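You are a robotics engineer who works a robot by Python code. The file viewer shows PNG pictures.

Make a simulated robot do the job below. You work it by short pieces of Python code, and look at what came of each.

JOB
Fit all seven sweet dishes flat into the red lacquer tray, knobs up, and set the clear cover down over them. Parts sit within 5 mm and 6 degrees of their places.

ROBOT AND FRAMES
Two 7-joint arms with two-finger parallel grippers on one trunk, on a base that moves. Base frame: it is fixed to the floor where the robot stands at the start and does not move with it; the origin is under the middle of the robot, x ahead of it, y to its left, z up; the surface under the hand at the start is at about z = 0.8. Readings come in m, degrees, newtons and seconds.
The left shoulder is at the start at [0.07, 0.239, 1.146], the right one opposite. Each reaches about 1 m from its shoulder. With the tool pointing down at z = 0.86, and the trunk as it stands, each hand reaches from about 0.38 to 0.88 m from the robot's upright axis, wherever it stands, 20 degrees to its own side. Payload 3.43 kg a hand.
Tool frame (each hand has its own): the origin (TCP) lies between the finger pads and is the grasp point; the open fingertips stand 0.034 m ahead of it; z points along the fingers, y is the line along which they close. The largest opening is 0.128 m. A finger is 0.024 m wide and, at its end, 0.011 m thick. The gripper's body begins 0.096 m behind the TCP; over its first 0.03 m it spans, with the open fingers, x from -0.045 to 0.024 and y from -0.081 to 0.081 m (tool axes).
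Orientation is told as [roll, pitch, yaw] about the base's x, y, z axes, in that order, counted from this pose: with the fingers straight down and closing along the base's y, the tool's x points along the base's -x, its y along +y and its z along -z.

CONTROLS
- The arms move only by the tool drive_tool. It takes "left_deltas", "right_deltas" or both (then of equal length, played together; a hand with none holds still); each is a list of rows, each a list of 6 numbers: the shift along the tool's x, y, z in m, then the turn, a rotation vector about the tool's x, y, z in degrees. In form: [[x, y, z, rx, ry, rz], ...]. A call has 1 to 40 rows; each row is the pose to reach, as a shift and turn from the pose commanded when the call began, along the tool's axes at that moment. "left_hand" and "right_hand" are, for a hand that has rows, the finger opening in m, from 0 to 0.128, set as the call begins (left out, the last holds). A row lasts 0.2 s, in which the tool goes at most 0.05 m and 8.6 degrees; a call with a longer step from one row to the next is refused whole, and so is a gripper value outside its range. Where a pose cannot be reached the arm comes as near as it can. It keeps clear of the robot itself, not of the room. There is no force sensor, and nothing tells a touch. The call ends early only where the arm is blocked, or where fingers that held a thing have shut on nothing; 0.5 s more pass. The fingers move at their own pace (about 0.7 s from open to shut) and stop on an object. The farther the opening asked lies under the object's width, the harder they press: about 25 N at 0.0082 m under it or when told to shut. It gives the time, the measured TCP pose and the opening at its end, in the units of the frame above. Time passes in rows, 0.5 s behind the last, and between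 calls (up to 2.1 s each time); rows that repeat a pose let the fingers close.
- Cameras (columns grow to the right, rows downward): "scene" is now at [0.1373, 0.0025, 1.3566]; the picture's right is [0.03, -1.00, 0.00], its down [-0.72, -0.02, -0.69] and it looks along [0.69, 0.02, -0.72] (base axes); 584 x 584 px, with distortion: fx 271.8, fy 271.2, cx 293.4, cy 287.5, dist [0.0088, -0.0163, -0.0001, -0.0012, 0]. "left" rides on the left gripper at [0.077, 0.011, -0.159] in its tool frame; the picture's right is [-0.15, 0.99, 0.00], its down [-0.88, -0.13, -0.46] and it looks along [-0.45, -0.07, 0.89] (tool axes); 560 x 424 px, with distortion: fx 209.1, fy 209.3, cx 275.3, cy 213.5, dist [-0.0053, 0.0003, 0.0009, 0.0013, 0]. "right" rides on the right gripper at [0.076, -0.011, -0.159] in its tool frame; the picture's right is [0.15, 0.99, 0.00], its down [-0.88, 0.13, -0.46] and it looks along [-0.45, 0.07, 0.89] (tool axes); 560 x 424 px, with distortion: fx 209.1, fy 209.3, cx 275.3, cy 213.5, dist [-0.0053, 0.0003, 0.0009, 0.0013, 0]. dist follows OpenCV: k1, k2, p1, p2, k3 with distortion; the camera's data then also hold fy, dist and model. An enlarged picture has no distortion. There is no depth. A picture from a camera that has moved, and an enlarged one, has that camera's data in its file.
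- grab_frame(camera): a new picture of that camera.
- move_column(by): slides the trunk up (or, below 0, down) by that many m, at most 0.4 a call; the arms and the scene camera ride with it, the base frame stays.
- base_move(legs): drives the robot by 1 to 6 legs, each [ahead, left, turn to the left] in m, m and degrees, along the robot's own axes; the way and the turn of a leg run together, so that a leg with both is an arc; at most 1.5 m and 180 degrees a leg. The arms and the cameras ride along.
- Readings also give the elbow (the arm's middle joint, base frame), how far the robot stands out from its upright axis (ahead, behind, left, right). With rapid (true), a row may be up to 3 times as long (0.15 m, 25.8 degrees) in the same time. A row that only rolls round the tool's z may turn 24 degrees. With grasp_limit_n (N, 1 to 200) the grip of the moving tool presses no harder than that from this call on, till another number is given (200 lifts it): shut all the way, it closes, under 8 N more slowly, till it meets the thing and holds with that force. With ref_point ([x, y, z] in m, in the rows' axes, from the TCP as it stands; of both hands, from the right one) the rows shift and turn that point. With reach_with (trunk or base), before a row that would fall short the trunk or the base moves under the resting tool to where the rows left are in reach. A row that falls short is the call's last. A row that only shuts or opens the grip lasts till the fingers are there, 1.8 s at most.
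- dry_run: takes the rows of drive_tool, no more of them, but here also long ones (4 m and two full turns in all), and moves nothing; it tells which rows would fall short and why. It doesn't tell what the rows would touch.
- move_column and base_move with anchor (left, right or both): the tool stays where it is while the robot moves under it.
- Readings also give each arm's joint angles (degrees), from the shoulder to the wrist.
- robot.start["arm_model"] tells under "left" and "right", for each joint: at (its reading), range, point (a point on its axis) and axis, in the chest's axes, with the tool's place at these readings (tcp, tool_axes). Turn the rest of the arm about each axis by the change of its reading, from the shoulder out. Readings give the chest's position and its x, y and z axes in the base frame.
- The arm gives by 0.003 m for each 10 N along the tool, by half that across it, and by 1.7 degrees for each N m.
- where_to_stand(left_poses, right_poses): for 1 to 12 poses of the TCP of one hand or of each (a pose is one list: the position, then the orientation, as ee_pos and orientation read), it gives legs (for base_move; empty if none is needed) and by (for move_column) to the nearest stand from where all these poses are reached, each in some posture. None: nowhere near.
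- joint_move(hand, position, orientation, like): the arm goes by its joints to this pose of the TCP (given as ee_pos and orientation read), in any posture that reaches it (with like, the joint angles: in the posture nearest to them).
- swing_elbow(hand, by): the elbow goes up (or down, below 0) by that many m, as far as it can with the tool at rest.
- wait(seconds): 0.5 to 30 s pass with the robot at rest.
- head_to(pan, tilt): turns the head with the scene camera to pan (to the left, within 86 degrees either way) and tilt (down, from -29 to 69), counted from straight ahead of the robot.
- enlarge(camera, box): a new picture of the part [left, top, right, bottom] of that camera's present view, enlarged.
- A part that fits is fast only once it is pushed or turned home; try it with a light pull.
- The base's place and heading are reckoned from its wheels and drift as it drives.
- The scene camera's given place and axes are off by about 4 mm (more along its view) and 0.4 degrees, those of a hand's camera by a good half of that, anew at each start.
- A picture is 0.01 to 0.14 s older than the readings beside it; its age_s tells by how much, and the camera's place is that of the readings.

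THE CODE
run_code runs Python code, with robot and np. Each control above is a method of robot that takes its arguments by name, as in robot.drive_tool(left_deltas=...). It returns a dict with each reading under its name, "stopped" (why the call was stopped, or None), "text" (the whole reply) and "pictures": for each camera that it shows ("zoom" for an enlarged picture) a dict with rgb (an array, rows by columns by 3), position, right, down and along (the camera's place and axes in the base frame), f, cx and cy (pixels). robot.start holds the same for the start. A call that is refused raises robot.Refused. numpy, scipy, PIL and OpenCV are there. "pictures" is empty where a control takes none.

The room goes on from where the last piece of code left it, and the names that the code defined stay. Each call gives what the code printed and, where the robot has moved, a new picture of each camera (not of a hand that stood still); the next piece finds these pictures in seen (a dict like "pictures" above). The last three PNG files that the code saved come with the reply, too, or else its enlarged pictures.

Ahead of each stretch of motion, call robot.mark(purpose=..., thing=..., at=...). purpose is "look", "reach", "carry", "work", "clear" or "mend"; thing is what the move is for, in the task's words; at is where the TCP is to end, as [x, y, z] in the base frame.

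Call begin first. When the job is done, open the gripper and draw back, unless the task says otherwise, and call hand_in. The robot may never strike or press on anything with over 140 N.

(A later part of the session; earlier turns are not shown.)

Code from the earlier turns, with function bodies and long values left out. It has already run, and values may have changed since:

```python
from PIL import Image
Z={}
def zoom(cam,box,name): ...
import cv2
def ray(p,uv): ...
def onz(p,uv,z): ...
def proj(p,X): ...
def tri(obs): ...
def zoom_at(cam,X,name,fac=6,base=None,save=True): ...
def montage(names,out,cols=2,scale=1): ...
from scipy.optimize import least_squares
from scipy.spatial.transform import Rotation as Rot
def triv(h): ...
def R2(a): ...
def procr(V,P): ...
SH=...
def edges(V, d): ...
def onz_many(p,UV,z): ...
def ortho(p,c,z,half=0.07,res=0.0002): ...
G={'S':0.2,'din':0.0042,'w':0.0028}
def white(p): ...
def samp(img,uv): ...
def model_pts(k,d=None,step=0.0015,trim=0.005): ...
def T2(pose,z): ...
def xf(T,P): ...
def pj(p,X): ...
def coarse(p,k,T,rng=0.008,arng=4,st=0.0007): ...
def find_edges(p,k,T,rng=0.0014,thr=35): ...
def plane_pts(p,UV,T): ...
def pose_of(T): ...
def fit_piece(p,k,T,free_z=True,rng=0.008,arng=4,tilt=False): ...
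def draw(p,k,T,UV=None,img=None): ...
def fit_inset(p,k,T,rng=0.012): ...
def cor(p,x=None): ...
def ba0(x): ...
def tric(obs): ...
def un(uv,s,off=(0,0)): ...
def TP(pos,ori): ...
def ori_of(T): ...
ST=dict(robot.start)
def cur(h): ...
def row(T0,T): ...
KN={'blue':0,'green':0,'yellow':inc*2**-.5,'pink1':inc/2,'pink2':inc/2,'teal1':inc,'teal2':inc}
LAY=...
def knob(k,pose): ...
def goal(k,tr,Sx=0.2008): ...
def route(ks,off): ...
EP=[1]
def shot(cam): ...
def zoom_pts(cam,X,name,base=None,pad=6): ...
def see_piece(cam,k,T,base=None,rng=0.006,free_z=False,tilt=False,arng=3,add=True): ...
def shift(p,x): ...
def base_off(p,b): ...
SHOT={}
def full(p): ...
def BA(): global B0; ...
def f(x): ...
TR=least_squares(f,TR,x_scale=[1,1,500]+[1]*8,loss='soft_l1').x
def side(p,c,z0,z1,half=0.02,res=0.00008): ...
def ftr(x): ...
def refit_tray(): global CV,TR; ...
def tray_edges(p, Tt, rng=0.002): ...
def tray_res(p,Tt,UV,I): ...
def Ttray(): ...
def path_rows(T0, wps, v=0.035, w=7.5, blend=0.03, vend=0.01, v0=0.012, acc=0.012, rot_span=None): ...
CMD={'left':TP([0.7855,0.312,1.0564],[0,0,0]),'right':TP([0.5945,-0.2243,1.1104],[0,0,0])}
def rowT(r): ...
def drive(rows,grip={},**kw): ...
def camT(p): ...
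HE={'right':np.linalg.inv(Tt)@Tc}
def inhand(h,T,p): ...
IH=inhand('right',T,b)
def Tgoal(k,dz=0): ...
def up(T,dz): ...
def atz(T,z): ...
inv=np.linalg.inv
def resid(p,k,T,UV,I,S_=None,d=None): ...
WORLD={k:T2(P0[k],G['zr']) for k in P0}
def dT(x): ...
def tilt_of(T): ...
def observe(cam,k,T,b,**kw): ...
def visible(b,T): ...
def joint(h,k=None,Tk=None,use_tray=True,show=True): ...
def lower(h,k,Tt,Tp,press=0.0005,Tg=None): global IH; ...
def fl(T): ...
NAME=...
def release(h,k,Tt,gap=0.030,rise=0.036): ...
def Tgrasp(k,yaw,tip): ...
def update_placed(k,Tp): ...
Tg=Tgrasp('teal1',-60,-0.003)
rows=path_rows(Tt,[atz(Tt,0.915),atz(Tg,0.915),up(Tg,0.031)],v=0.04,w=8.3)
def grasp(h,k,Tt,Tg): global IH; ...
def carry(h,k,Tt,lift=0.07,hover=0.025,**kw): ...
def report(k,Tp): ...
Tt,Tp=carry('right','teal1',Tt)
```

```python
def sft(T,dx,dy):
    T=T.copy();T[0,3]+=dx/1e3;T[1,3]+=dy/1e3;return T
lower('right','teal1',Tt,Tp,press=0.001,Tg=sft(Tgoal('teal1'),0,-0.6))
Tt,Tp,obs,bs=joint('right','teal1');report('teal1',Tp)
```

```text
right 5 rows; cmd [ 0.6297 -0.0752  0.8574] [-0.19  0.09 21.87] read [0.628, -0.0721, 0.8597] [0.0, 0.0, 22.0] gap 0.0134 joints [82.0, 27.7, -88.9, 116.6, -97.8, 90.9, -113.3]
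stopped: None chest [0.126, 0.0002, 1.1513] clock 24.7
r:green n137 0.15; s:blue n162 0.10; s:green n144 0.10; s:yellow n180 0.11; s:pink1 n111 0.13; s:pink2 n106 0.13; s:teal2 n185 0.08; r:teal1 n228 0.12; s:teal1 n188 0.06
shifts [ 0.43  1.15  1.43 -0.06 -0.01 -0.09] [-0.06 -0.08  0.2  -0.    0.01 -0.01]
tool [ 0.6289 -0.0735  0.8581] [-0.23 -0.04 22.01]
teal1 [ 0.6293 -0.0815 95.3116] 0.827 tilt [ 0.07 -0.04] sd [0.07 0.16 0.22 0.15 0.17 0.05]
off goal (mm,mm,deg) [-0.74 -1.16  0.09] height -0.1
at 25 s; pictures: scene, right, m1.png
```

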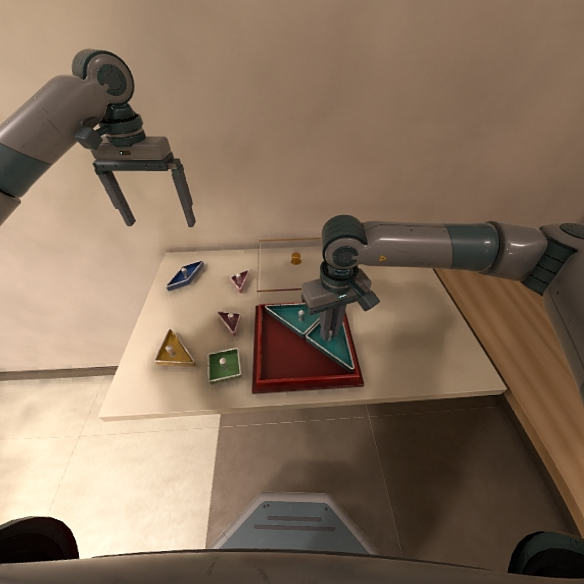

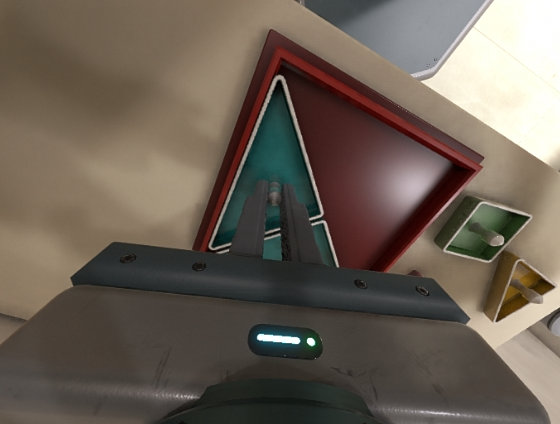

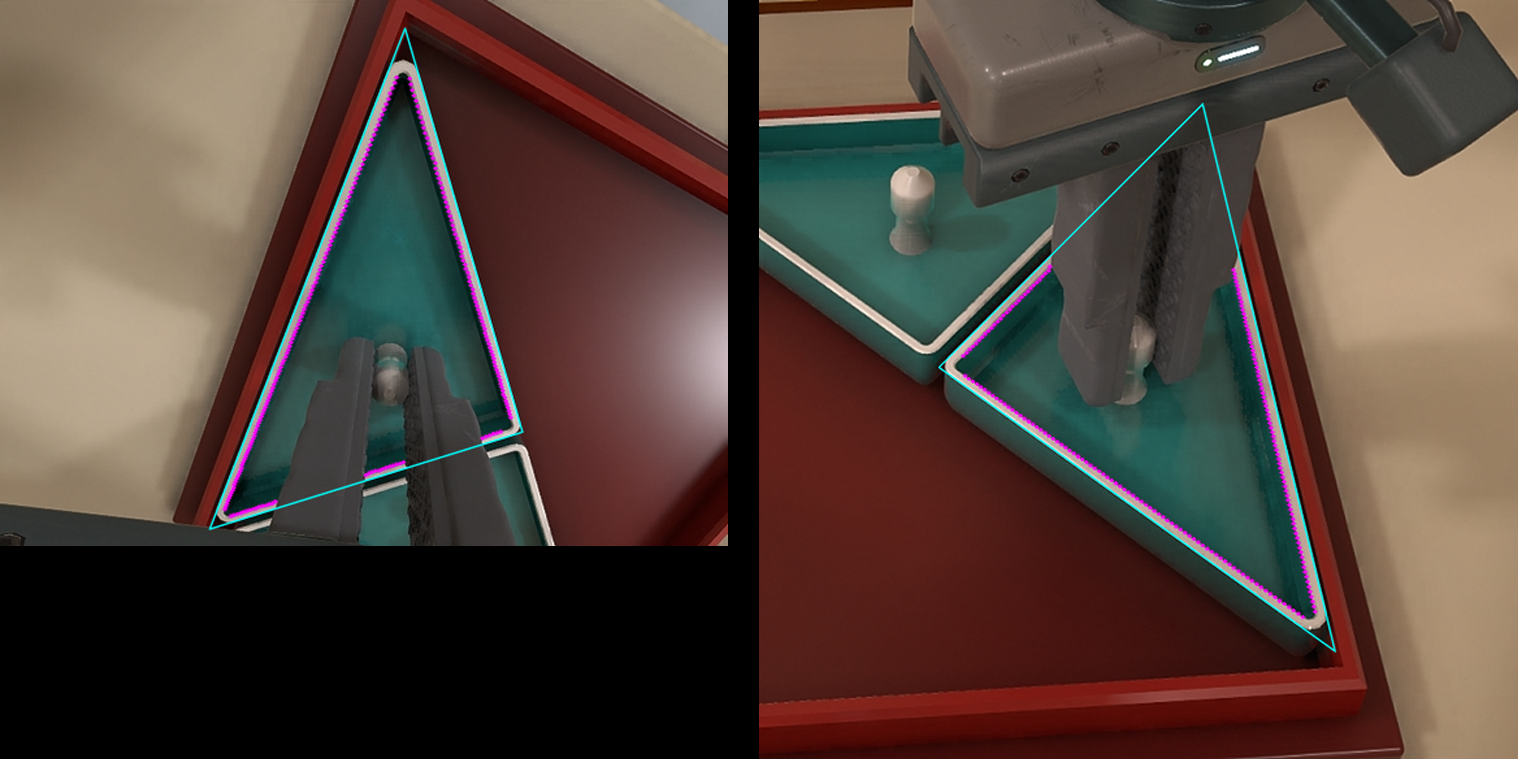

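```python
Tpark=TP([0.68,-0.29,0.95],[0,0,22])
rows=[[0.]*6]+path_rows(Tt,[up(Tt,0.07),Tpark],v=0.04,v0=0.008)
print(robot.dry_run(right_deltas=rows)['text'])
robot.mark(purpose='clear',thing=NAME['teal1'],at=fl(Tpark))
drive({'right':rows},{'right':0.030})
update_placed('teal1',Tp);update_placed('teal2',WORLD['teal2'])
Tg=Tgrasp('pink1',17,0.0015)
Tl=TP([0.7855,0.312,1.0550],[0,0.1,0])
rows=path_rows(Tl,[up(Tg,0.08),up(Tg,0.028)],v=0.042)
print(len(rows),robot.dry_run(left_deltas=rows)['text'])
robot.mark(purpose='reach',thing=NAME['pink1'],at=fl(Tg))
drive({'left':rows},{'left':0.030})
b=shot('left')
HE['left']=inv(up(cur('left'),-0.0012))@camT(cor(b))
Tt,_,obs,bs=joint('left');print('want',fl(up(Tg,0.028)))
zoom_pts('left',xf(cur('left'),[[0,0,0.034]]),'l_tips',bs['left'])
zoom_pts('scene',xf(cur('left'),[[0,0,0.034]]),'s_tips',bs['scene'])
montage(['l_tips','s_tips'],'m2.png',2,1.6)
```

```text
every row is in reach
right 11 rows; cmd [ 0.6804 -0.2917  0.9492] [ 0.04  0.13 21.87] read [0.6806, -0.2915, 0.9481] [0.1, 0.1, 21.9] gap 0.0302 joints [88.7, 53.0, -82.1, 112.0, -88.2, 96.4, -143.0]
stopped: None chest [0.1274, -0.0007, 1.1499] clock 28.1
teal1 placed, off by [-0.89 -1.03  0.08] [ 80 115  80]
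teal2 placed, off by [ 0.93  0.56 -0.02] [ 80 115  80]
10 every row is in reach
left 10 rows; cmd [0.6782 0.1678 0.8816] [-0.03 -0.1  17.  ] read [0.6785, 0.1673, 0.8817] [0.0, 0.0, 16.9] gap 0.0305 joints [82.6, 38.5, -85.1, 111.9, 84.6, -92.4, 90.0]
stopped: None chest [0.128, -0.0019, 1.1497] clock 31.1
l:green n107 0.07; l:yellow n180 0.06; l:pink1 n87 0.16; l:teal1 n155 0.11; l:teal2 n275 0.07; s:blue n82 0.25; s:green n144 0.09; s:yellow n180 0.11; s:pink1 n93 0.14; s:pink2 n43 0.14; s:teal1 n275 0.05; s:teal2 n275 0.10
shifts [ 0.92 -0.76  0.56  0.05 -0.09  0.01] [-0.07  0.15  0.01 -0.01 -0.   -0.01]
tool [0.6797 0.1667 0.8812] [ 0.02 -0.1  16.91]
want [0.6779, 0.1678, 0.8804]
at 31 s; pictures: scene, right, left, m2.png
```

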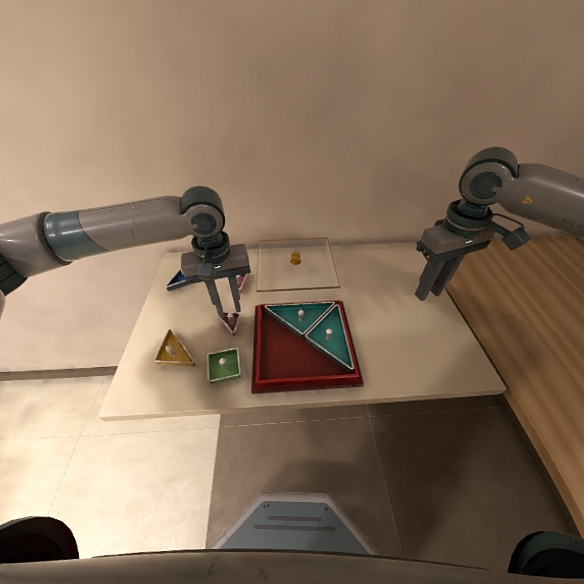

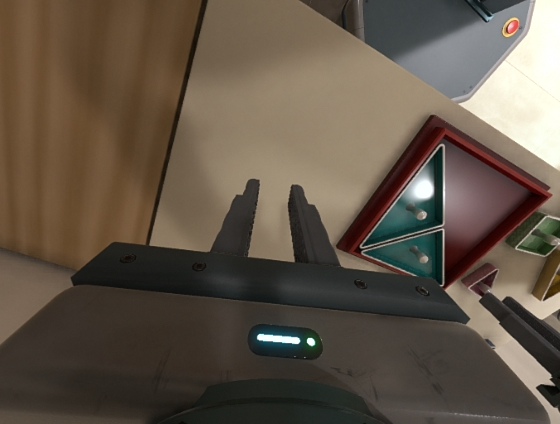

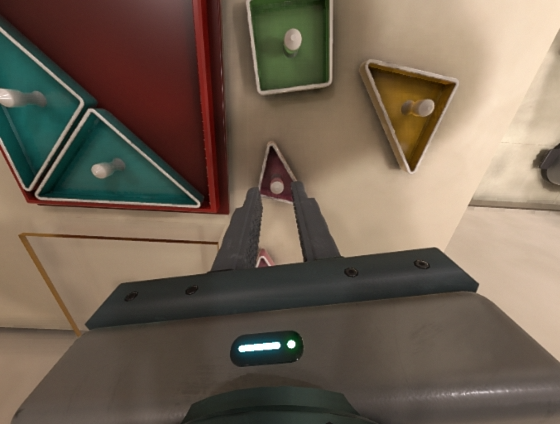

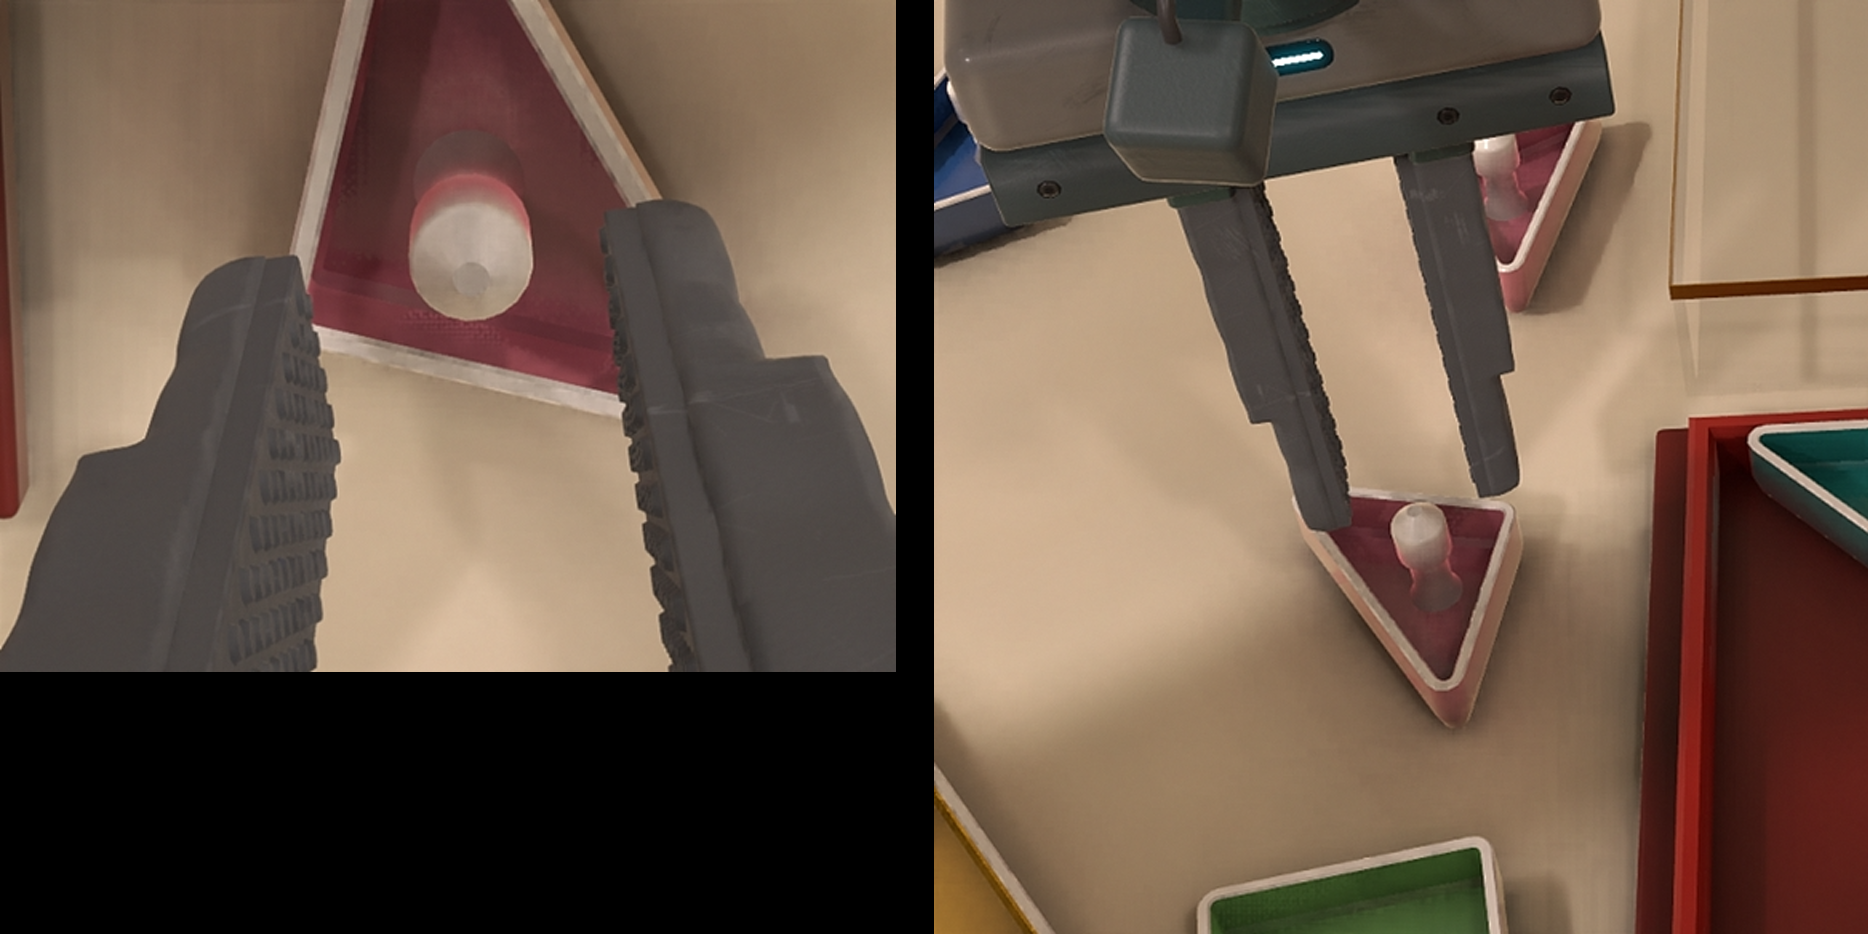

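```python
A=tri([(full(Z['l_tips']),un((297,256),1.6)),(full(Z['s_tips']),un((1480,497),1.6,(934,0)))])
B=tri([(full(Z['l_tips']),un((607,211),1.6)),(full(Z['s_tips']),un((1350,526),1.6,(934,0)))])
print(A,B,(A[0]+B[0])/2)
Rs=[(inv(TP([0,0,0],[0,0.1,0]))@camT(full(Z['l0_blue'])))[:3,:3],(inv(TP([0,0,0],[0,0.1,0]))@camT(full(Z['l1_blue'])))[:3,:3],(inv(cur('left'))@camT(full(Z['l_tips'])))[:3,:3]]
Rhe=Rot.from_matrix(Rs).mean().as_matrix()
Tc=camT(full(Z['l_tips']));Tt=np.eye(4);Tt[:3,:3]=Tc[:3,:3]@Rhe.T
Tt[:3,3]=(A[0]+B[0])/2-Tt[:3,:3]@[0.0115,0,0.034]
HE['left']=inv(Tt)@Tc;print(HE['left'][:3,3],Tt[:3,3],ori_of(Tt))
# rim width from the nearly top-down view of the yellow dish
p=full(Z['l0_yellow']);P,N,I=model_pts('yellow');s=np.arange(-0.002,0.005,0.00005)
V=samp(white(Z['l0_yellow']),pj(p,xf(WORLD['yellow'],P[:,None]+N[:,None]*s[None,:,None])))
for i in range(3):
    g=np.gradient(V[I==i].mean(0));print('rim',s[g.argmax()]*1e3,s[g.argmin()]*1e3)
from scipy.optimize import linprog
r2=2**-.5
PAIRS=[('teal1','teal2',(r2,r2)),('pink1','teal2',(r2,-r2)),('green','teal2',(r2,-r2)),('pink2','teal1',(r2,-r2)),('blue','teal1',(r2,-r2)),('green','pink1',(r2,r2)),('pink2','green',(r2,r2)),('blue','pink2',(1,0)),('yellow','green',(r2,-r2)),('yellow','blue',(r2,-r2))]
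WALLS=[('teal1',(0,-1)),('teal2',(1,0)),('pink1',(0,1)),('yellow',(0,1)),('yellow',(-1,0)),('blue',(-1,0))]
def offs(k,T): return R2(-TR[2])@(T[:2,3]-goal(k,TR,G['S'])[:2])*1e3
PLACED=['teal1','teal2'];INS=0.85
def gaps(D):
    wg=(TR[5]-G['S']/2)*1e3+INS
    return {**{f'{a}-{b}':2*INS+(D[b]-D[a])@np.array(n) for a,b,n in PAIRS if a in D and b in D},**{f'{a}-wall{n}':wg-D[a]@np.array(n) for a,n in WALLS if a in D}}
OFF={}
def plan():
    from scipy.optimize import minimize
    rest=[k for k in LAY if k not in PLACED];D0={k:offs(k,WORLD[k]) for k in PLACED}
    def DD(x): return {**D0,**{k:x[2*i:2*i+2] for i,k in enumerate(rest)}}
    def c(x): return sum(np.exp(-(g+(0.9 if 'wall' in n else 0))/0.6) for n,g in gaps(DD(x)).items())+0.002*(x**2).sum()
    x=minimize(c,np.zeros(2*len(rest))).x;OFF.update(DD(x))
    print({k:v.round(1).tolist() for k,v in OFF.items()});print({n:round(float(g),1) for n,g in gaps(OFF).items()})
def Tgoal(k,dz=0):
    g=goal(k,TR,G['S']);g[:2]+=R2(TR[2])@OFF[k]/1e3;return T2(g,G['zt']+dz)
plan()
```

```text
(array([0.6746, 0.1487, 0.8452]), [0.2, 0.2]) (array([0.6651, 0.1799, 0.8447]), [0.1, 0.1]) [0.6699 0.1643 0.8449]
[ 0.0788  0.0102 -0.1617] [0.6808 0.1677 0.879 ] [-0.0277 -0.0169 16.9478]
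rim -0.15000000000000321 2.9499999999999917
rim -0.05000000000000338 2.9499999999999917
rim -0.1000000000000033 2.9999999999999916
{'teal1': [-1.0, -1.5], 'teal2': [1.5, 0.5], 'yellow': [-0.6, 0.6], 'blue': [-0.7, -0.3], 'pink2': [-0.3, 0.0], 'green': [0.2, 0.3], 'pink1': [0.7, 0.7]}
{'teal1-teal2': 4.8, 'pink1-teal2': 2.4, 'green-teal2': 2.5, 'pink2-teal1': 2.3, 'blue-teal1': 2.3, 'green-pink1': 2.3, 'pink2-green': 2.3, 'blue-pink2': 2.1, 'yellow-green': 2.5, 'yellow-blue': 2.3, 'teal1-wall(0, -1)': 0.5, 'teal2-wall(1, 0)': 0.5, 'pink1-wall(0, 1)': 1.3, 'yellow-wall(0, 1)': 1.3, 'yellow-wall(-1, 0)': 1.3, 'blue-wall(-1, 0)': 1.3}
at 31 s; pictures: none, as the robot has not moved
```

```python
INS=0.65;plan()
def localize(c,ks):
    b=shot(c);obs=[]
    for kk in ks:
        try: obs.append(observe(c,kk,WORLD[kk],b,rng=0.006))
        except Exception: pass
    x=np.zeros(6)
    for it in range(2):
        x=least_squares(lambda x:np.concatenate([x/[1.2,1.2,1.2,.12,.12,.12]*.7]+[resid(shift(cor(q),x),kk,WORLD[kk],UV,I)/.35 for q,kk,UV,I,_ in obs if len(I)>8]),x,loss='soft_l1').x
        for o in obs: o[2],o[3]=find_edges(shift(cor(o[0]),x),o[1],WORLD[o[1]],0.0009,thr=25)
    SHOT[(c,EP[0])]=x;print(c,x.round(2),[(kk,len(I),resid(full(q),kk,WORLD[kk],UV,I).std().round(2)) for q,kk,UV,I,_ in obs if len(I)>8]);return b
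b=localize('right',['teal1','teal2','pink1','green'])
q=zoom_pts('right',xf(Tt,[[0,0,0.034]]),'r_ltips',b)
im=cv2.resize(q['rgb'],None,fx=2.5,fy=2.5,interpolation=cv2.INTER_CUBIC)
for s_ in(1,-1):
    X=xf(Tt,[[0.0115,s_*.016,.034],[-0.0115,s_*.016,.034],[-0.0115,s_*.026,.034],[0.0115,s_*.026,.034]])
    cv2.polylines(im,[(((proj(full(q),X)+.5)*2.5-.5)*16).astype(np.int32)],True,(0,255,255),1,cv2.LINE_AA,4)
Image.fromarray(im).save('m1.png')
```

```text
{'teal1': [-1.0, -1.5], 'teal2': [1.5, 0.5], 'yellow': [-0.8, 0.8], 'blue': [-0.9, -0.3], 'pink2': [-0.4, 0.1], 'green': [0.2, 0.5], 'pink1': [0.8, 0.8]}
{'teal1-teal2': 4.4, 'pink1-teal2': 2.1, 'green-teal2': 2.2, 'pink2-teal1': 2.0, 'blue-teal1': 2.0, 'green-pink1': 2.0, 'pink2-green': 2.0, 'blue-pink2': 1.8, 'yellow-green': 2.2, 'yellow-blue': 2.0, 'teal1-wall(0, -1)': 0.3, 'teal2-wall(1, 0)': 0.3, 'pink1-wall(0, 1)': 0.9, 'yellow-wall(0, 1)': 1.0, 'yellow-wall(-1, 0)': 1.0, 'blue-wall(-1, 0)': 0.9}
right [ 0.5   1.49  1.46 -0.11 -0.05 -0.04] [('teal1', 275, np.float64(0.28)), ('teal2', 245, np.float64(0.12)), ('pink1', 76, np.float64(0.35)), ('green', 89, np.float64(0.24))]
at 31 s; pictures: m1.png
```

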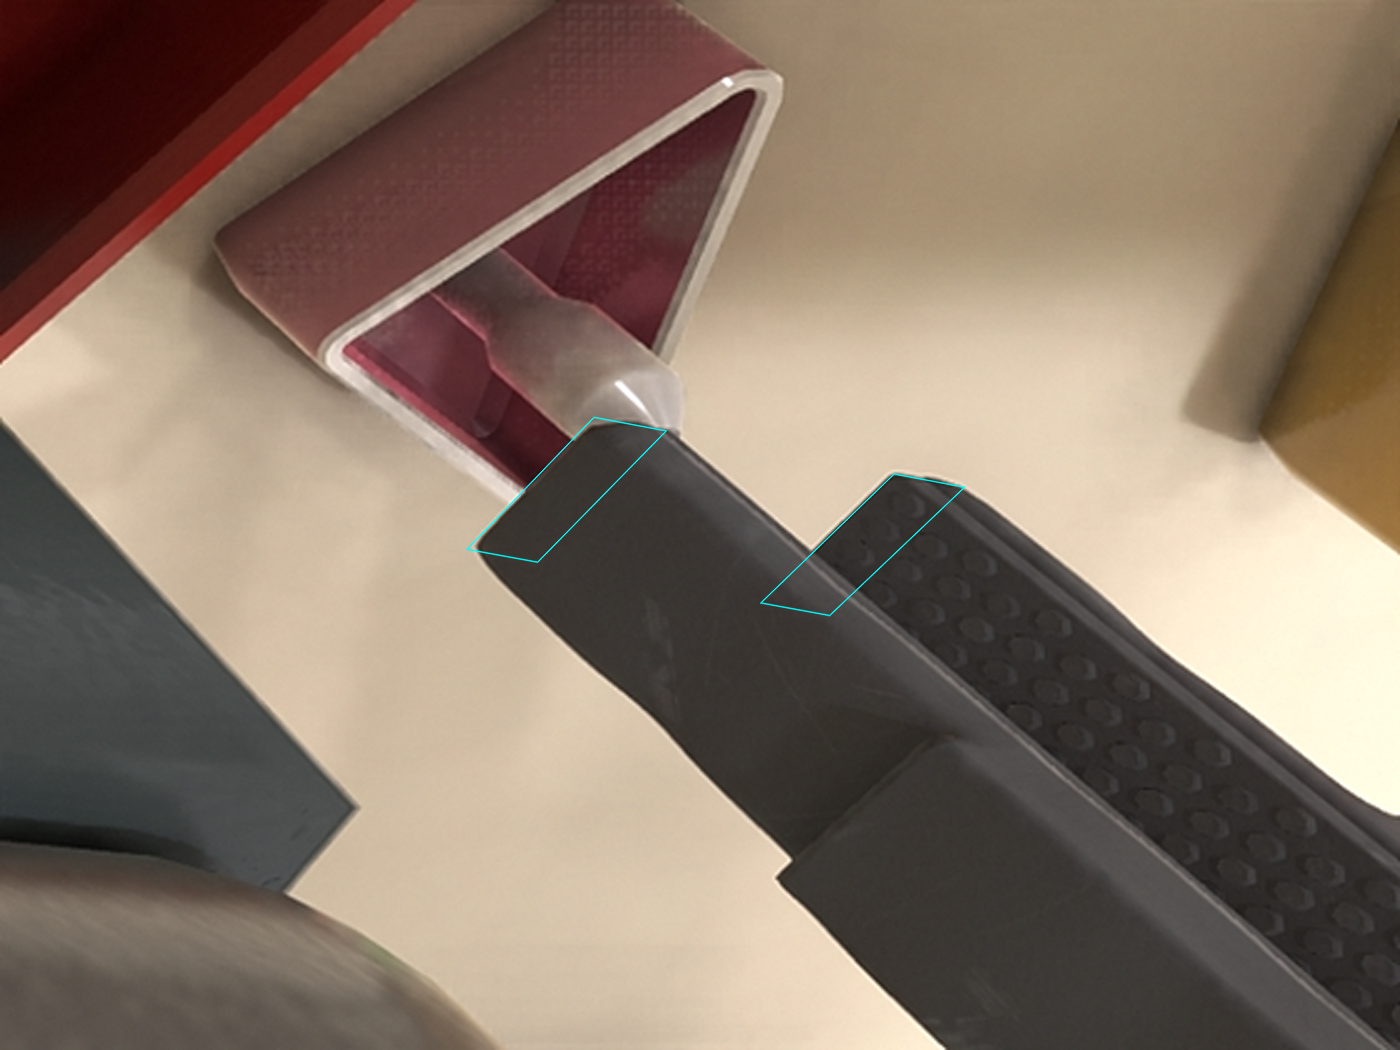

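```python
Tt,Tp=grasp('left','pink1',Tt,Tg)
assert 0.011<ST['left_finger_gap']<0.0155
Tt,Tp=carry('left','pink1',Tt,lift=0.062)
```

```text
left 3 rows; cmd [0.6754 0.168  0.855 ] [-0.   -0.08 17.05] read [0.6754, 0.1693, 0.8587] [0.1, 0.0, 16.9] gap 0.0305 joints [81.3, 38.7, -87.1, 112.3, 82.5, -90.1, 90.4]
stopped: None chest [0.128, -0.0018, 1.1493] clock 32.1
left 1 rows; cmd [0.6754 0.168  0.855 ] [-0.   -0.08 17.05] read [0.6752, 0.169, 0.8588] [0.1, 0.0, 16.9] gap 0.0129 joints [81.3, 38.7, -87.1, 112.3, 82.5, -90.2, 90.4]
stopped: None chest [0.1279, -0.0019, 1.1493] clock 32.7
l:green n104 0.06; l:yellow n180 0.06; l:teal2 n275 0.06; s:blue n82 0.19; s:green n144 0.10; s:yellow n179 0.12; s:teal1 n275 0.06; s:teal2 n275 0.10; l:pink1 n46 0.17; s:pink1 n67 0.09
shifts [ 1.14 -0.23  0.14 -0.02  0.02 -0.06] [-0.08  0.11 -0.02 -0.01 -0.01 -0.  ]
tool [0.6765 0.1684 0.8547] [ 0.02  0.07 16.98]
pink1 [  0.6753   0.172  -50.3078] 0.817 tilt [0.96 0.12] sd [0.11 0.19 0.32 0.39 0.93 0.16]
knob in hand [[-0.0015  0.0001  0.0378]]
10 every row is in reach
left 10 rows; cmd [0.6648 0.0705 0.8901] [ -0.86   0.1  -17.42] read [0.6633, 0.0701, 0.891] [-1.1, 0.2, -17.5] gap 0.0129 joints [84.1, 27.0, -85.8, 110.3, 85.9, -92.2, 65.4]
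stopped: None chest [0.1272, -0.0005, 1.1528] clock 35.1
l:blue n92 0.10; l:green n98 0.07; l:pink2 n55 0.07; l:teal1 n275 0.07; l:teal2 n179 0.06; s:blue n165 0.16; s:green n144 0.11; s:yellow n179 0.10; s:pink2 n61 0.12; s:teal1 n275 0.05; s:teal2 n225 0.10; l:pink1 n50 0.22; s:pink1 n57 0.16
shifts [ 0.49  2.37 -0.89 -0.02 -0.01 -0.04] [ 0.11  0.1   0.16 -0.01  0.02 -0.02]
tool [0.6652 0.0706 0.8889] [ -1.17   0.23 -17.6 ]
pink1 [  0.6655   0.0736 -85.1477] 0.8531 tilt [ 2.73 -3.01] sd [0.09 0.16 0.36 0.67 1.04 0.25]
off goal (mm,mm,deg) [-1.1  -0.48 -0.37] height 26.0
at 35 s; pictures: scene, left, m1.png
```

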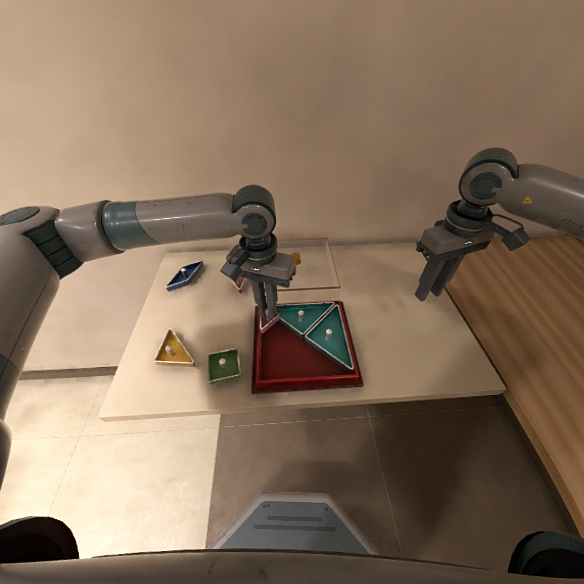

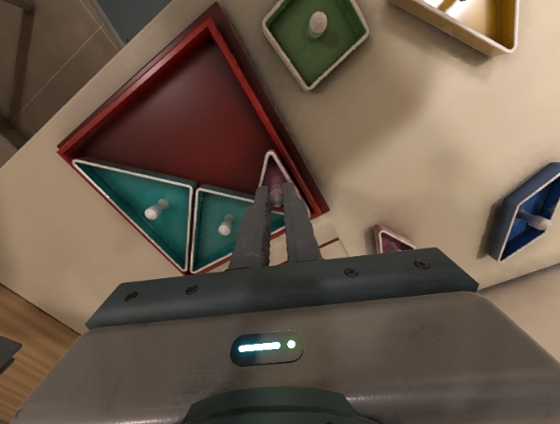

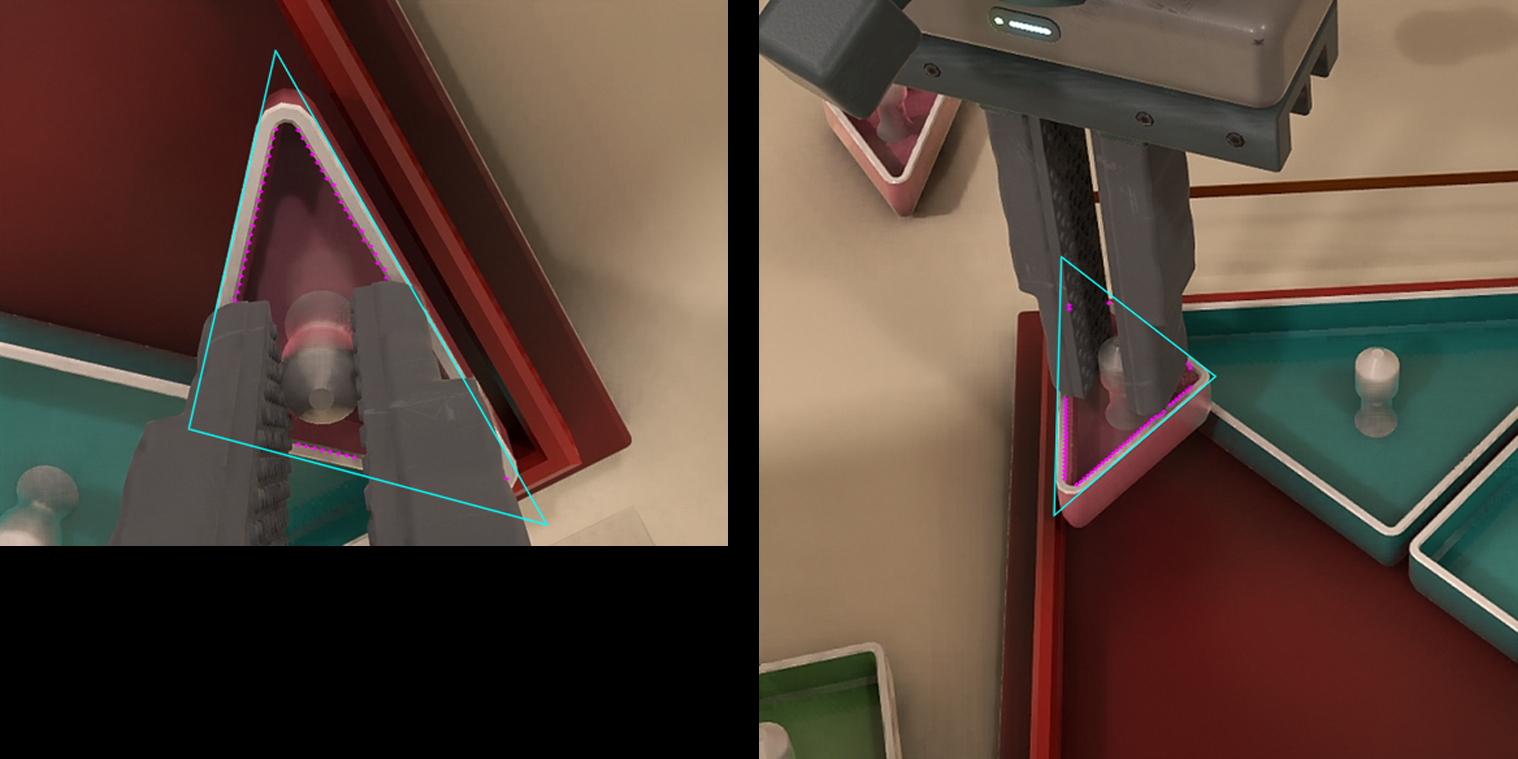

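```python
def in_cam(p): return dict(p,position=np.zeros(3),right=np.array([1.,0,0]),down=np.array([0,1.,0]),along=np.array([0,0,1.]))
def flat_ih(h,k,n,IH0):
    T=np.eye(4);T[:3,:3]=np.diag([1.,-1,-1])@Rot.from_euler('z',-np.degrees(np.arctan2(IH0[1,0],IH0[0,0])),degrees=True).as_matrix();T[:3,3]=IH0[:3,3]
    T1,UV,I,e=fit_piece(in_cam(Z[n]),k,inv(HE[h])@T,free_z=False,rng=0.002,arng=1)
    T1=HE[h]@T1;print(n,T1[:3,3],np.degrees(np.arctan2(T1[1,0],T1[0,0])).round(2),len(e),e.std().round(2));return T1
flat_ih('left','pink1',f'l{EP[0]-1}_pink1',IH);IH=flat_ih('left','pink1',f'l{EP[0]}_pink1',IH)
def finger_mask(p,UV,Tt,gap):
    keep=np.ones(len(UV),bool)
    for s_ in(1,-1):
        X=[[x,s_*(gap/2+y),z] for x in(-.0135,.0135) for y,z in((-.001,.035),(.012,.035),(.018,.008),(-.001,-.1),(.024,-.1))]
        hull=cv2.convexHull(proj(p,xf(Tt,X)).astype(np.float32))
        keep&=np.array([cv2.pointPolygonTest(hull,(float(u),float(v)),False)<0 for u,v in UV],bool)
    return keep
def joint(h,k=None,Tk=None,show=True,tsig=0.25,third=True):
    oth='right' if h=='left' else 'left'
    cams=[h,'scene']+([oth] if third and k else [])
    bs={c:shot(c) for c in cams};obs=[];rest=Tk is not None
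    Tt0=camT(cor(bs[h]))@inv(HE[h]);gap=ST[h+'_finger_gap']
    for c,b in bs.items():
        for kk,T in WORLD.items():
            if kk==k or not visible(b,T) or (c==oth and kk not in PLACED): continue
            try:
                o=observe(c,kk,T,b)
                if len(o[2])>30: obs.append(o)
            except Exception as ex: pass
    if k is not None:
        if Tk is None: Tk=Tt0@IH
        o=observe(h,k,Tk,bs[h]);obs.append(o);Tk=o[4]
        for c in cams[1:]:
            if not visible(bs[c],Tk) or (c==oth and np.linalg.norm(Tk[:2,3]-TR[:2])>0.14): continue
            try: obs.append(observe(c,k,Tk,bs[c],rng=0.005))
            except Exception as ex: print(c,'does not see',k)
    sgm={c:np.array([.5,.5,.3,.03,.03,.03]) if c=='scene' else np.array([1.2,1.2,1.2,.12,.12,.12]) for c in cams}
    n0=6*len(cams);npri=n0+9
    def parts(x): return {c:x[6*i:6*i+6] for i,c in enumerate(cams)},(Tk@dT(x[n0:]) if k else None)
    def f(x):
        sh,T=parts(x);r=[sh[c]/sgm[c] for c in sh]+[x[n0:]/[10,10,10,5,5,5]]
        if not k: r.append(np.zeros(3))
        elif rest: r.append(np.r_[np.degrees(T[:2,2])/0.1,(T[2,3]-Tk[2,3])*1e3/0.1])
        else:
            J=HE[h]@inv(camT(shift(cor(bs[h]),sh[h])))@T
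            r.append(np.r_[np.degrees(J[:2,2]-IH[:2,2])/tsig,(J[2,3]-IH[2,3])*1e3/0.4])
        for q,kk,UV,I,_ in obs:
            if len(I)>8: r.append(resid(shift(cor(q),sh[q['cam']]),kk,T if kk==k else WORLD[kk],UV,I)/(0.6 if q['cam']==oth else 0.35))
        return np.concatenate(r)
    def rho(z):
        out=np.stack([z,np.ones_like(z),np.zeros_like(z)]);c=0.5;t=1+z[npri:]/c
        out[0,npri:]=c*np.log(t);out[1,npri:]=1/t;out[2,npri:]=-1/(c*t*t);return out
    x=np.zeros(n0+6)
    for it in range(3):
        r=least_squares(f,x,loss=rho if it else 'soft_l1');x=r.x;sh,T=parts(x)
        Tt=camT(shift(cor(bs[h]),sh[h]))@inv(HE[h])
        if it<2:
            for o in obs:
                p=shift(cor(o[0]),sh[o[0]['cam']])
                UV,I=find_edges(p,o[1],T if o[1]==k else WORLD[o[1]],0.0009 if it==0 else 0.0006,thr=25)
                if len(I): m=finger_mask(p,UV,Tt,gap);UV,I=UV[m],I[m]
                o[2],o[3]=UV,I
    sd=np.sqrt(np.diag(np.linalg.pinv(r.jac.T@r.jac)));ims=[];txt=[]
    for q,kk,UV,I,_ in obs:
        if len(I)<=8: continue
        p=shift(cor(q),sh[q['cam']]);e=resid(p,kk,T if kk==k else WORLD[kk],UV,I)
        txt.append(f"{q['cam'][0]}:{kk} n{len(e)} {np.sqrt((e**2).mean()):.2f}")
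        if kk==k: ims.append(draw(p,kk,T,UV))
    print('; '.join(txt))
    for c in sh: SHOT[(c,EP[0])]=sh[c].copy()
    print('tool',Tt[:3,3],ori_of(Tt).round(2),'minus cmd',((Tt[:3,3]-CMD[h][:3,3])*1e3).round(1))
    if k:
        print(k,pose_of(T),round(T[2,3],4),'tilt',tilt_of(T),'sd',sd[n0:].round(2))
        if show: montage(ims,'m1.png',3,1.1)
    else: Image.fromarray(obs[0][0]['rgb'][::4,::4]).save('m1.png')
    return Tt,T,obs,bs
Tt,Tp,obs,bs=joint('left','pink1',tsig=3);report('pink1',Tp)
Tt,Tp,obs,bs=joint('left','pink1');report('pink1',Tp)
```

```text
l16_pink1 [0.     0.0039 0.0377] -112.98 45 0.16
l17_pink1 [-0.0001  0.0038  0.0377] -112.7 43 0.17
l:blue n94 0.11; l:green n98 0.07; l:pink2 n55 0.07; l:teal1 n275 0.07; l:teal2 n153 0.05; s:blue n165 0.16; s:green n144 0.10; s:yellow n179 0.10; s:pink2 n61 0.12; s:teal1 n275 0.05; s:teal2 n219 0.11; r:teal1 n247 0.09; l:pink1 n42 0.22; s:pink1 n45 0.13
tool [0.6652 0.0706 0.8889] [ -1.17   0.24 -17.6 ] minus cmd [ 0.4  0.1 -1.2]
pink1 [  0.6657   0.0738 -84.8845] 0.8517 tilt [ 0.9  -0.47] sd [0.15 0.18 0.31 0.67 1.31 0.39]
off goal (mm,mm,deg) [-0.97 -0.29 -0.1 ] height 24.6
l:blue n94 0.10; l:green n98 0.08; l:pink2 n55 0.07; l:teal1 n275 0.07; l:teal2 n153 0.05; s:blue n163 0.16; s:green n144 0.11; s:yellow n179 0.10; s:pink2 n61 0.12; s:teal1 n275 0.05; s:teal2 n219 0.10; r:teal1 n263 0.10; l:pink1 n42 0.25; s:pink1 n46 0.21
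tool [0.6652 0.0706 0.8889] [ -1.17   0.23 -17.6 ] minus cmd [ 0.4  0.1 -1.2]
pink1 [  0.6656   0.0737 -85.1843] 0.8512 tilt [-1.01  0.46] sd [0.15 0.18 0.2  0.23 0.25 0.27]
off goal (mm,mm,deg) [-0.99 -0.44 -0.4 ] height 24.1
at 35 s; pictures: m1.png
```

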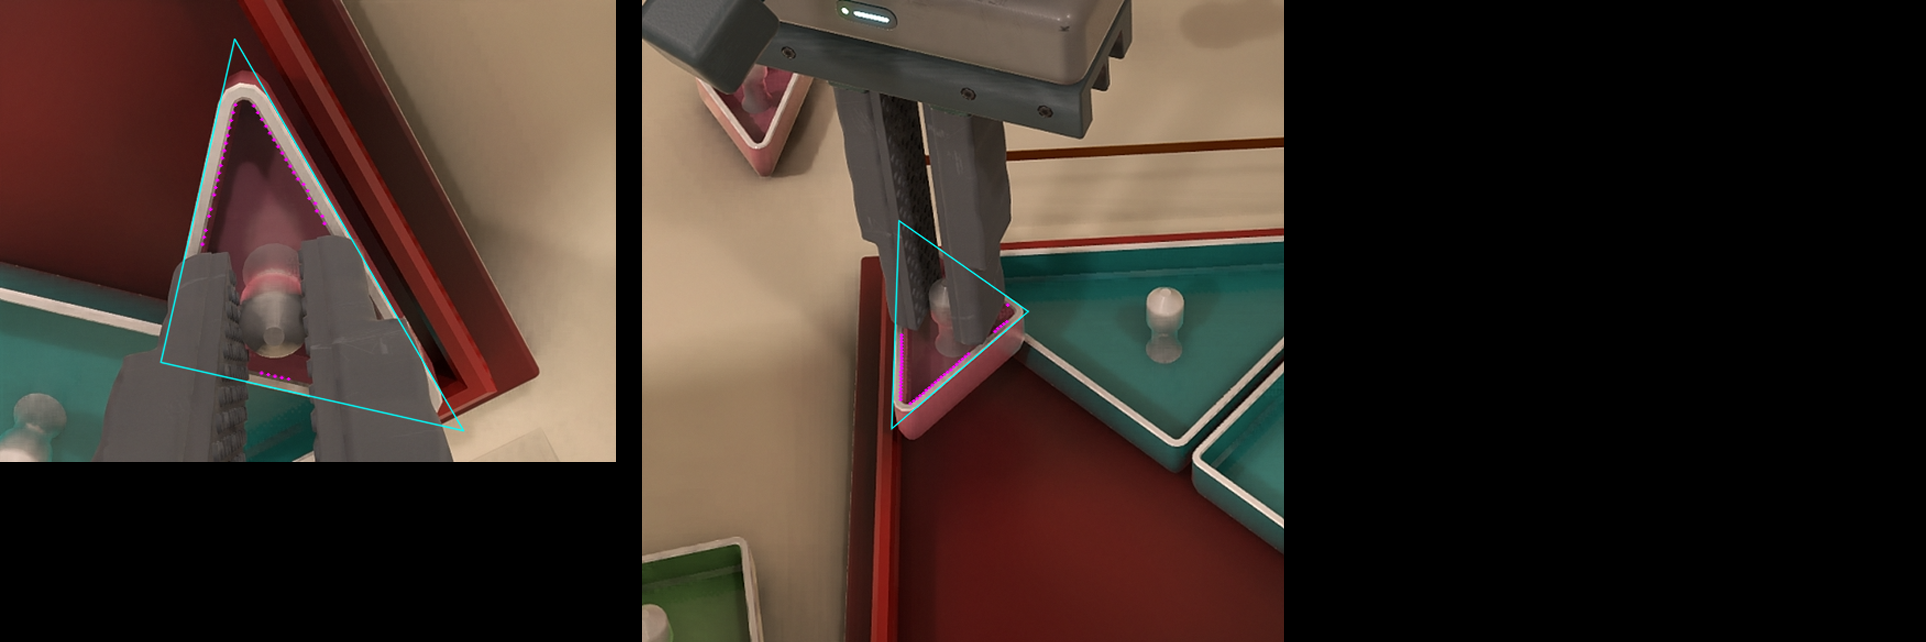

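```python
def circ(k,r,z): a=np.linspace(0,2*np.pi,40);return np.stack([KN[k]*G['S']+r*np.cos(a),r*np.sin(a),0*a+z],1)
def overlay(p,k,T,s=3,half=130):
    im=cv2.resize(p['rgb'],None,fx=s,fy=s,interpolation=cv2.INTER_CUBIC)
    im=np.clip(im*1.3,0,255).astype(np.uint8)
    for X in (circ(k,.0019,.0182),circ(k,.007,-.016),edges(SH[k]*G['S'],G['din'])[0],edges(SH[k]*G['S'],INS/1e3)[0]):
        cv2.polylines(im,[(((proj(p,xf(T,X))+.5)*s-.5)*16).astype(np.int32)],True,(0,255,255),1,cv2.LINE_AA,4)
    u,v=(proj(p,T[:3,3])[0]*s).astype(int);h=half*s
    return im[max(v-h-40*s,0):v+h,max(u-h,0):u+h]
montage([overlay(full(Z['l_tips']),'pink1',WORLD['pink1']),overlay(full(Z[f'l{EP[0]}_pink1']),'pink1',Tp)],'m1.png',2)
q=zoom_pts('right',xf(Tp,SH['pink1']*G['S']),'tmp',bs['right'])
montage([overlay(full(Z[f's{EP[0]}_pink1']),'pink1',Tp),overlay(full(q),'pink1',Tp,2,200)],'m2.png',2)
```

```text
at 35 s; pictures: m1.png, m2.png
```

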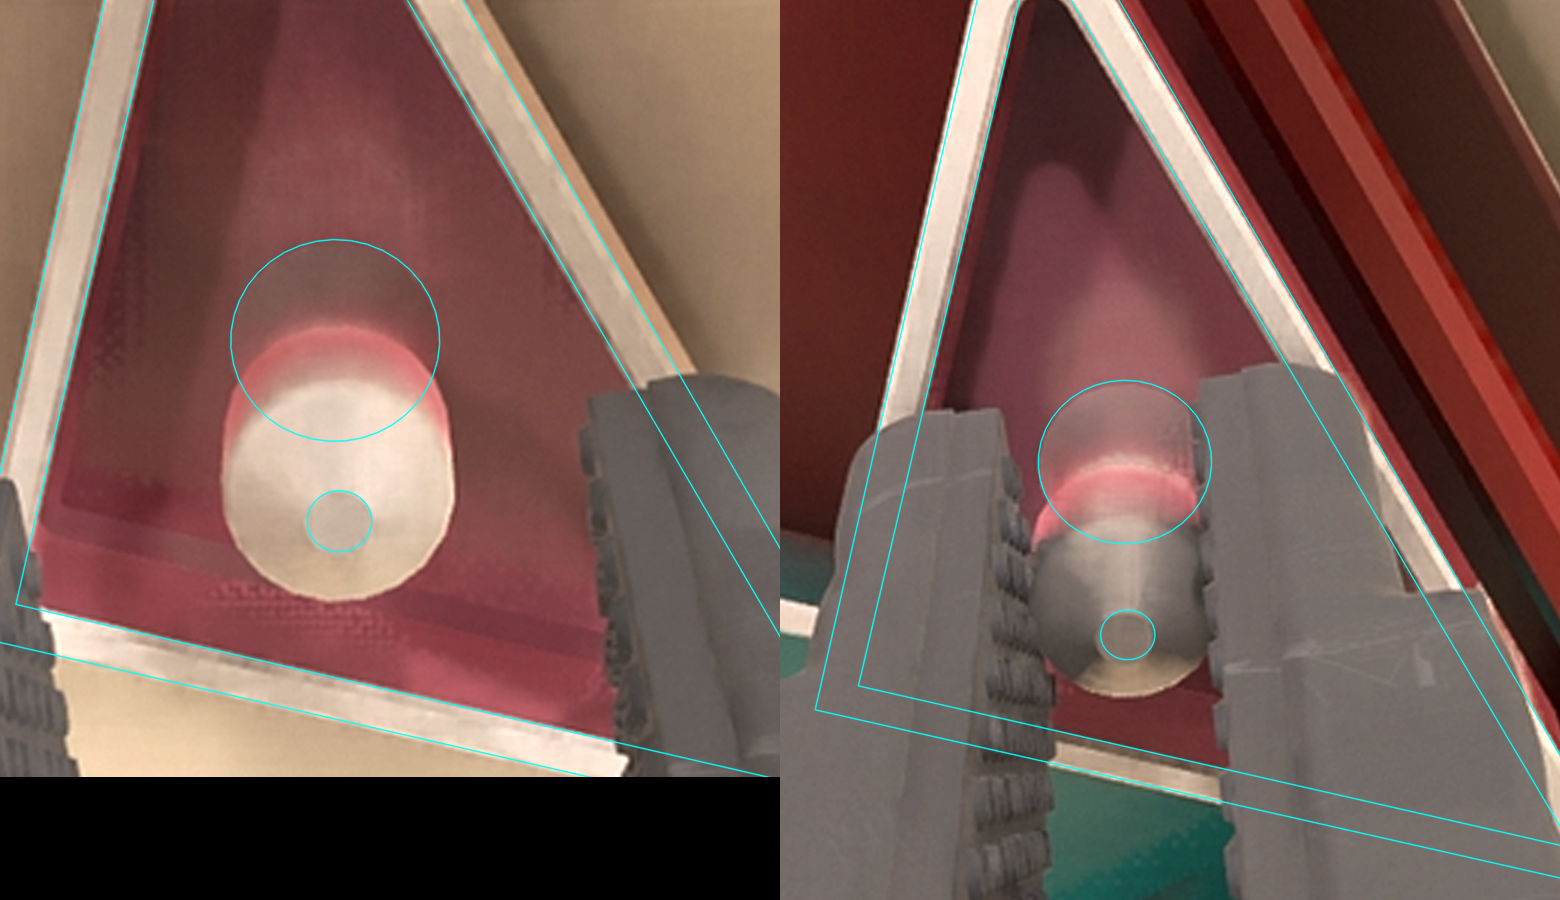

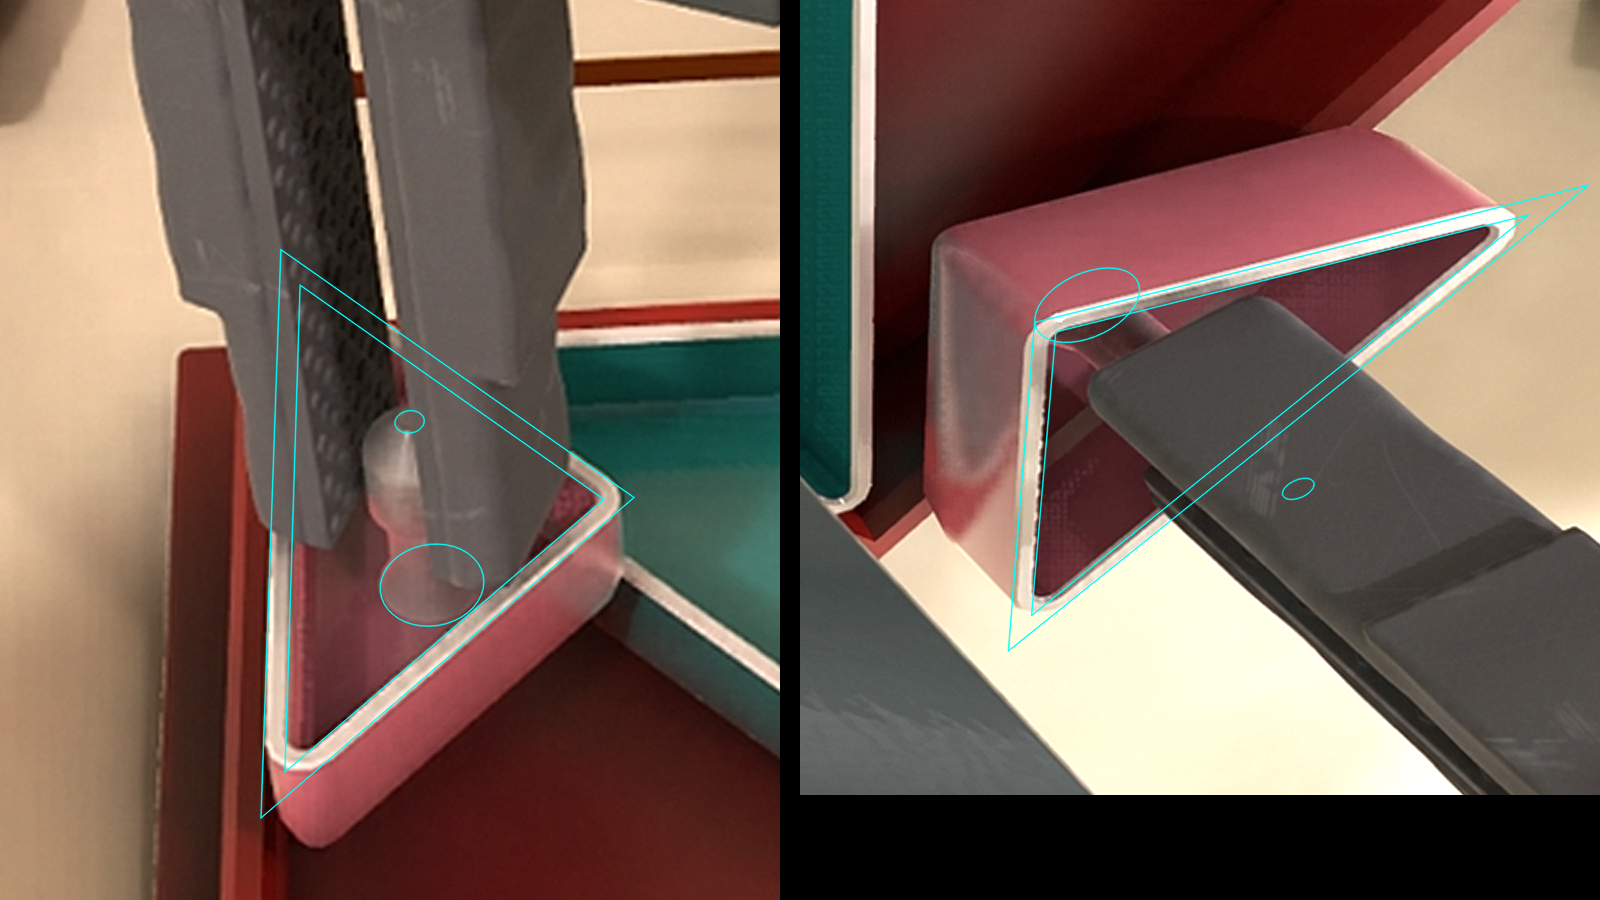

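```python
def visible(b,T):
    u,v=proj(cor(b),T[:3,3])[0];H,W=b['rgb'].shape[:2]
    if (T[:3,3]-b['position'])@b['along']<0.05: return False
    lim={'scene':H,'right':250+(u-110)*.13,'left':250+(440-u)*.13}[b['cam']]
    return -10<u<W+10 and -10<v<lim
Tt,Tp,obs,bs=joint('left','pink1');report('pink1',Tp)
lower('left','pink1',Tt,Tp,press=0.0014)
Tt,Tp,obs,bs=joint('left','pink1');report('pink1',Tp)
```

```text
l:blue n94 0.10; l:green n98 0.08; l:pink2 n55 0.07; l:teal1 n275 0.07; l:teal2 n153 0.06; s:blue n164 0.16; s:green n144 0.11; s:yellow n179 0.09; s:pink2 n61 0.12; s:teal1 n275 0.05; s:teal2 n219 0.10; r:teal1 n250 0.23; r:teal2 n243 0.07; l:pink1 n42 0.21; s:pink1 n45 0.22; r:pink1 n76 0.11
tool [0.6652 0.0706 0.8889] [ -1.17   0.23 -17.6 ] minus cmd [ 0.4  0.  -1.2]
pink1 [  0.6656   0.0738 -84.854 ] 0.8516 tilt [-0.73  0.34] sd [0.12 0.11 0.12 0.18 0.19 0.27]
off goal (mm,mm,deg) [-1.05 -0.32 -0.07] height 24.5
left 5 rows; cmd [0.6657 0.0705 0.8642] [ -0.07  -0.   -17.34] read [0.6636, 0.0705, 0.867] [0.0, 0.0, -17.5] gap 0.0129 joints [82.3, 26.6, -87.3, 109.8, 83.0, -91.5, 65.5]
stopped: None chest [0.127, -0.0006, 1.1529] clock 36.4
l:blue n67 0.05; l:green n81 0.06; l:teal1 n259 0.07; l:teal2 n122 0.06; s:blue n164 0.16; s:green n144 0.09; s:yellow n180 0.11; s:teal1 n275 0.06; s:teal2 n223 0.10; r:teal1 n241 0.13; r:teal2 n243 0.06; l:pink1 n38 0.25; s:pink1 n43 0.21; r:pink1 n69 0.09
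tool [0.6661 0.071  0.8644] [ -0.07   0.14 -17.58] minus cmd [0.4 0.5 0.3]
pink1 [  0.6667   0.0749 -84.9102] 0.8272 tilt [ 0.36 -0.06] sd [0.14 0.12 0.16 0.22 0.21 0.27]
off goal (mm,mm,deg) [ 0.05  0.74 -0.13] height 0.1
at 36 s; pictures: scene, left, m1.png
```

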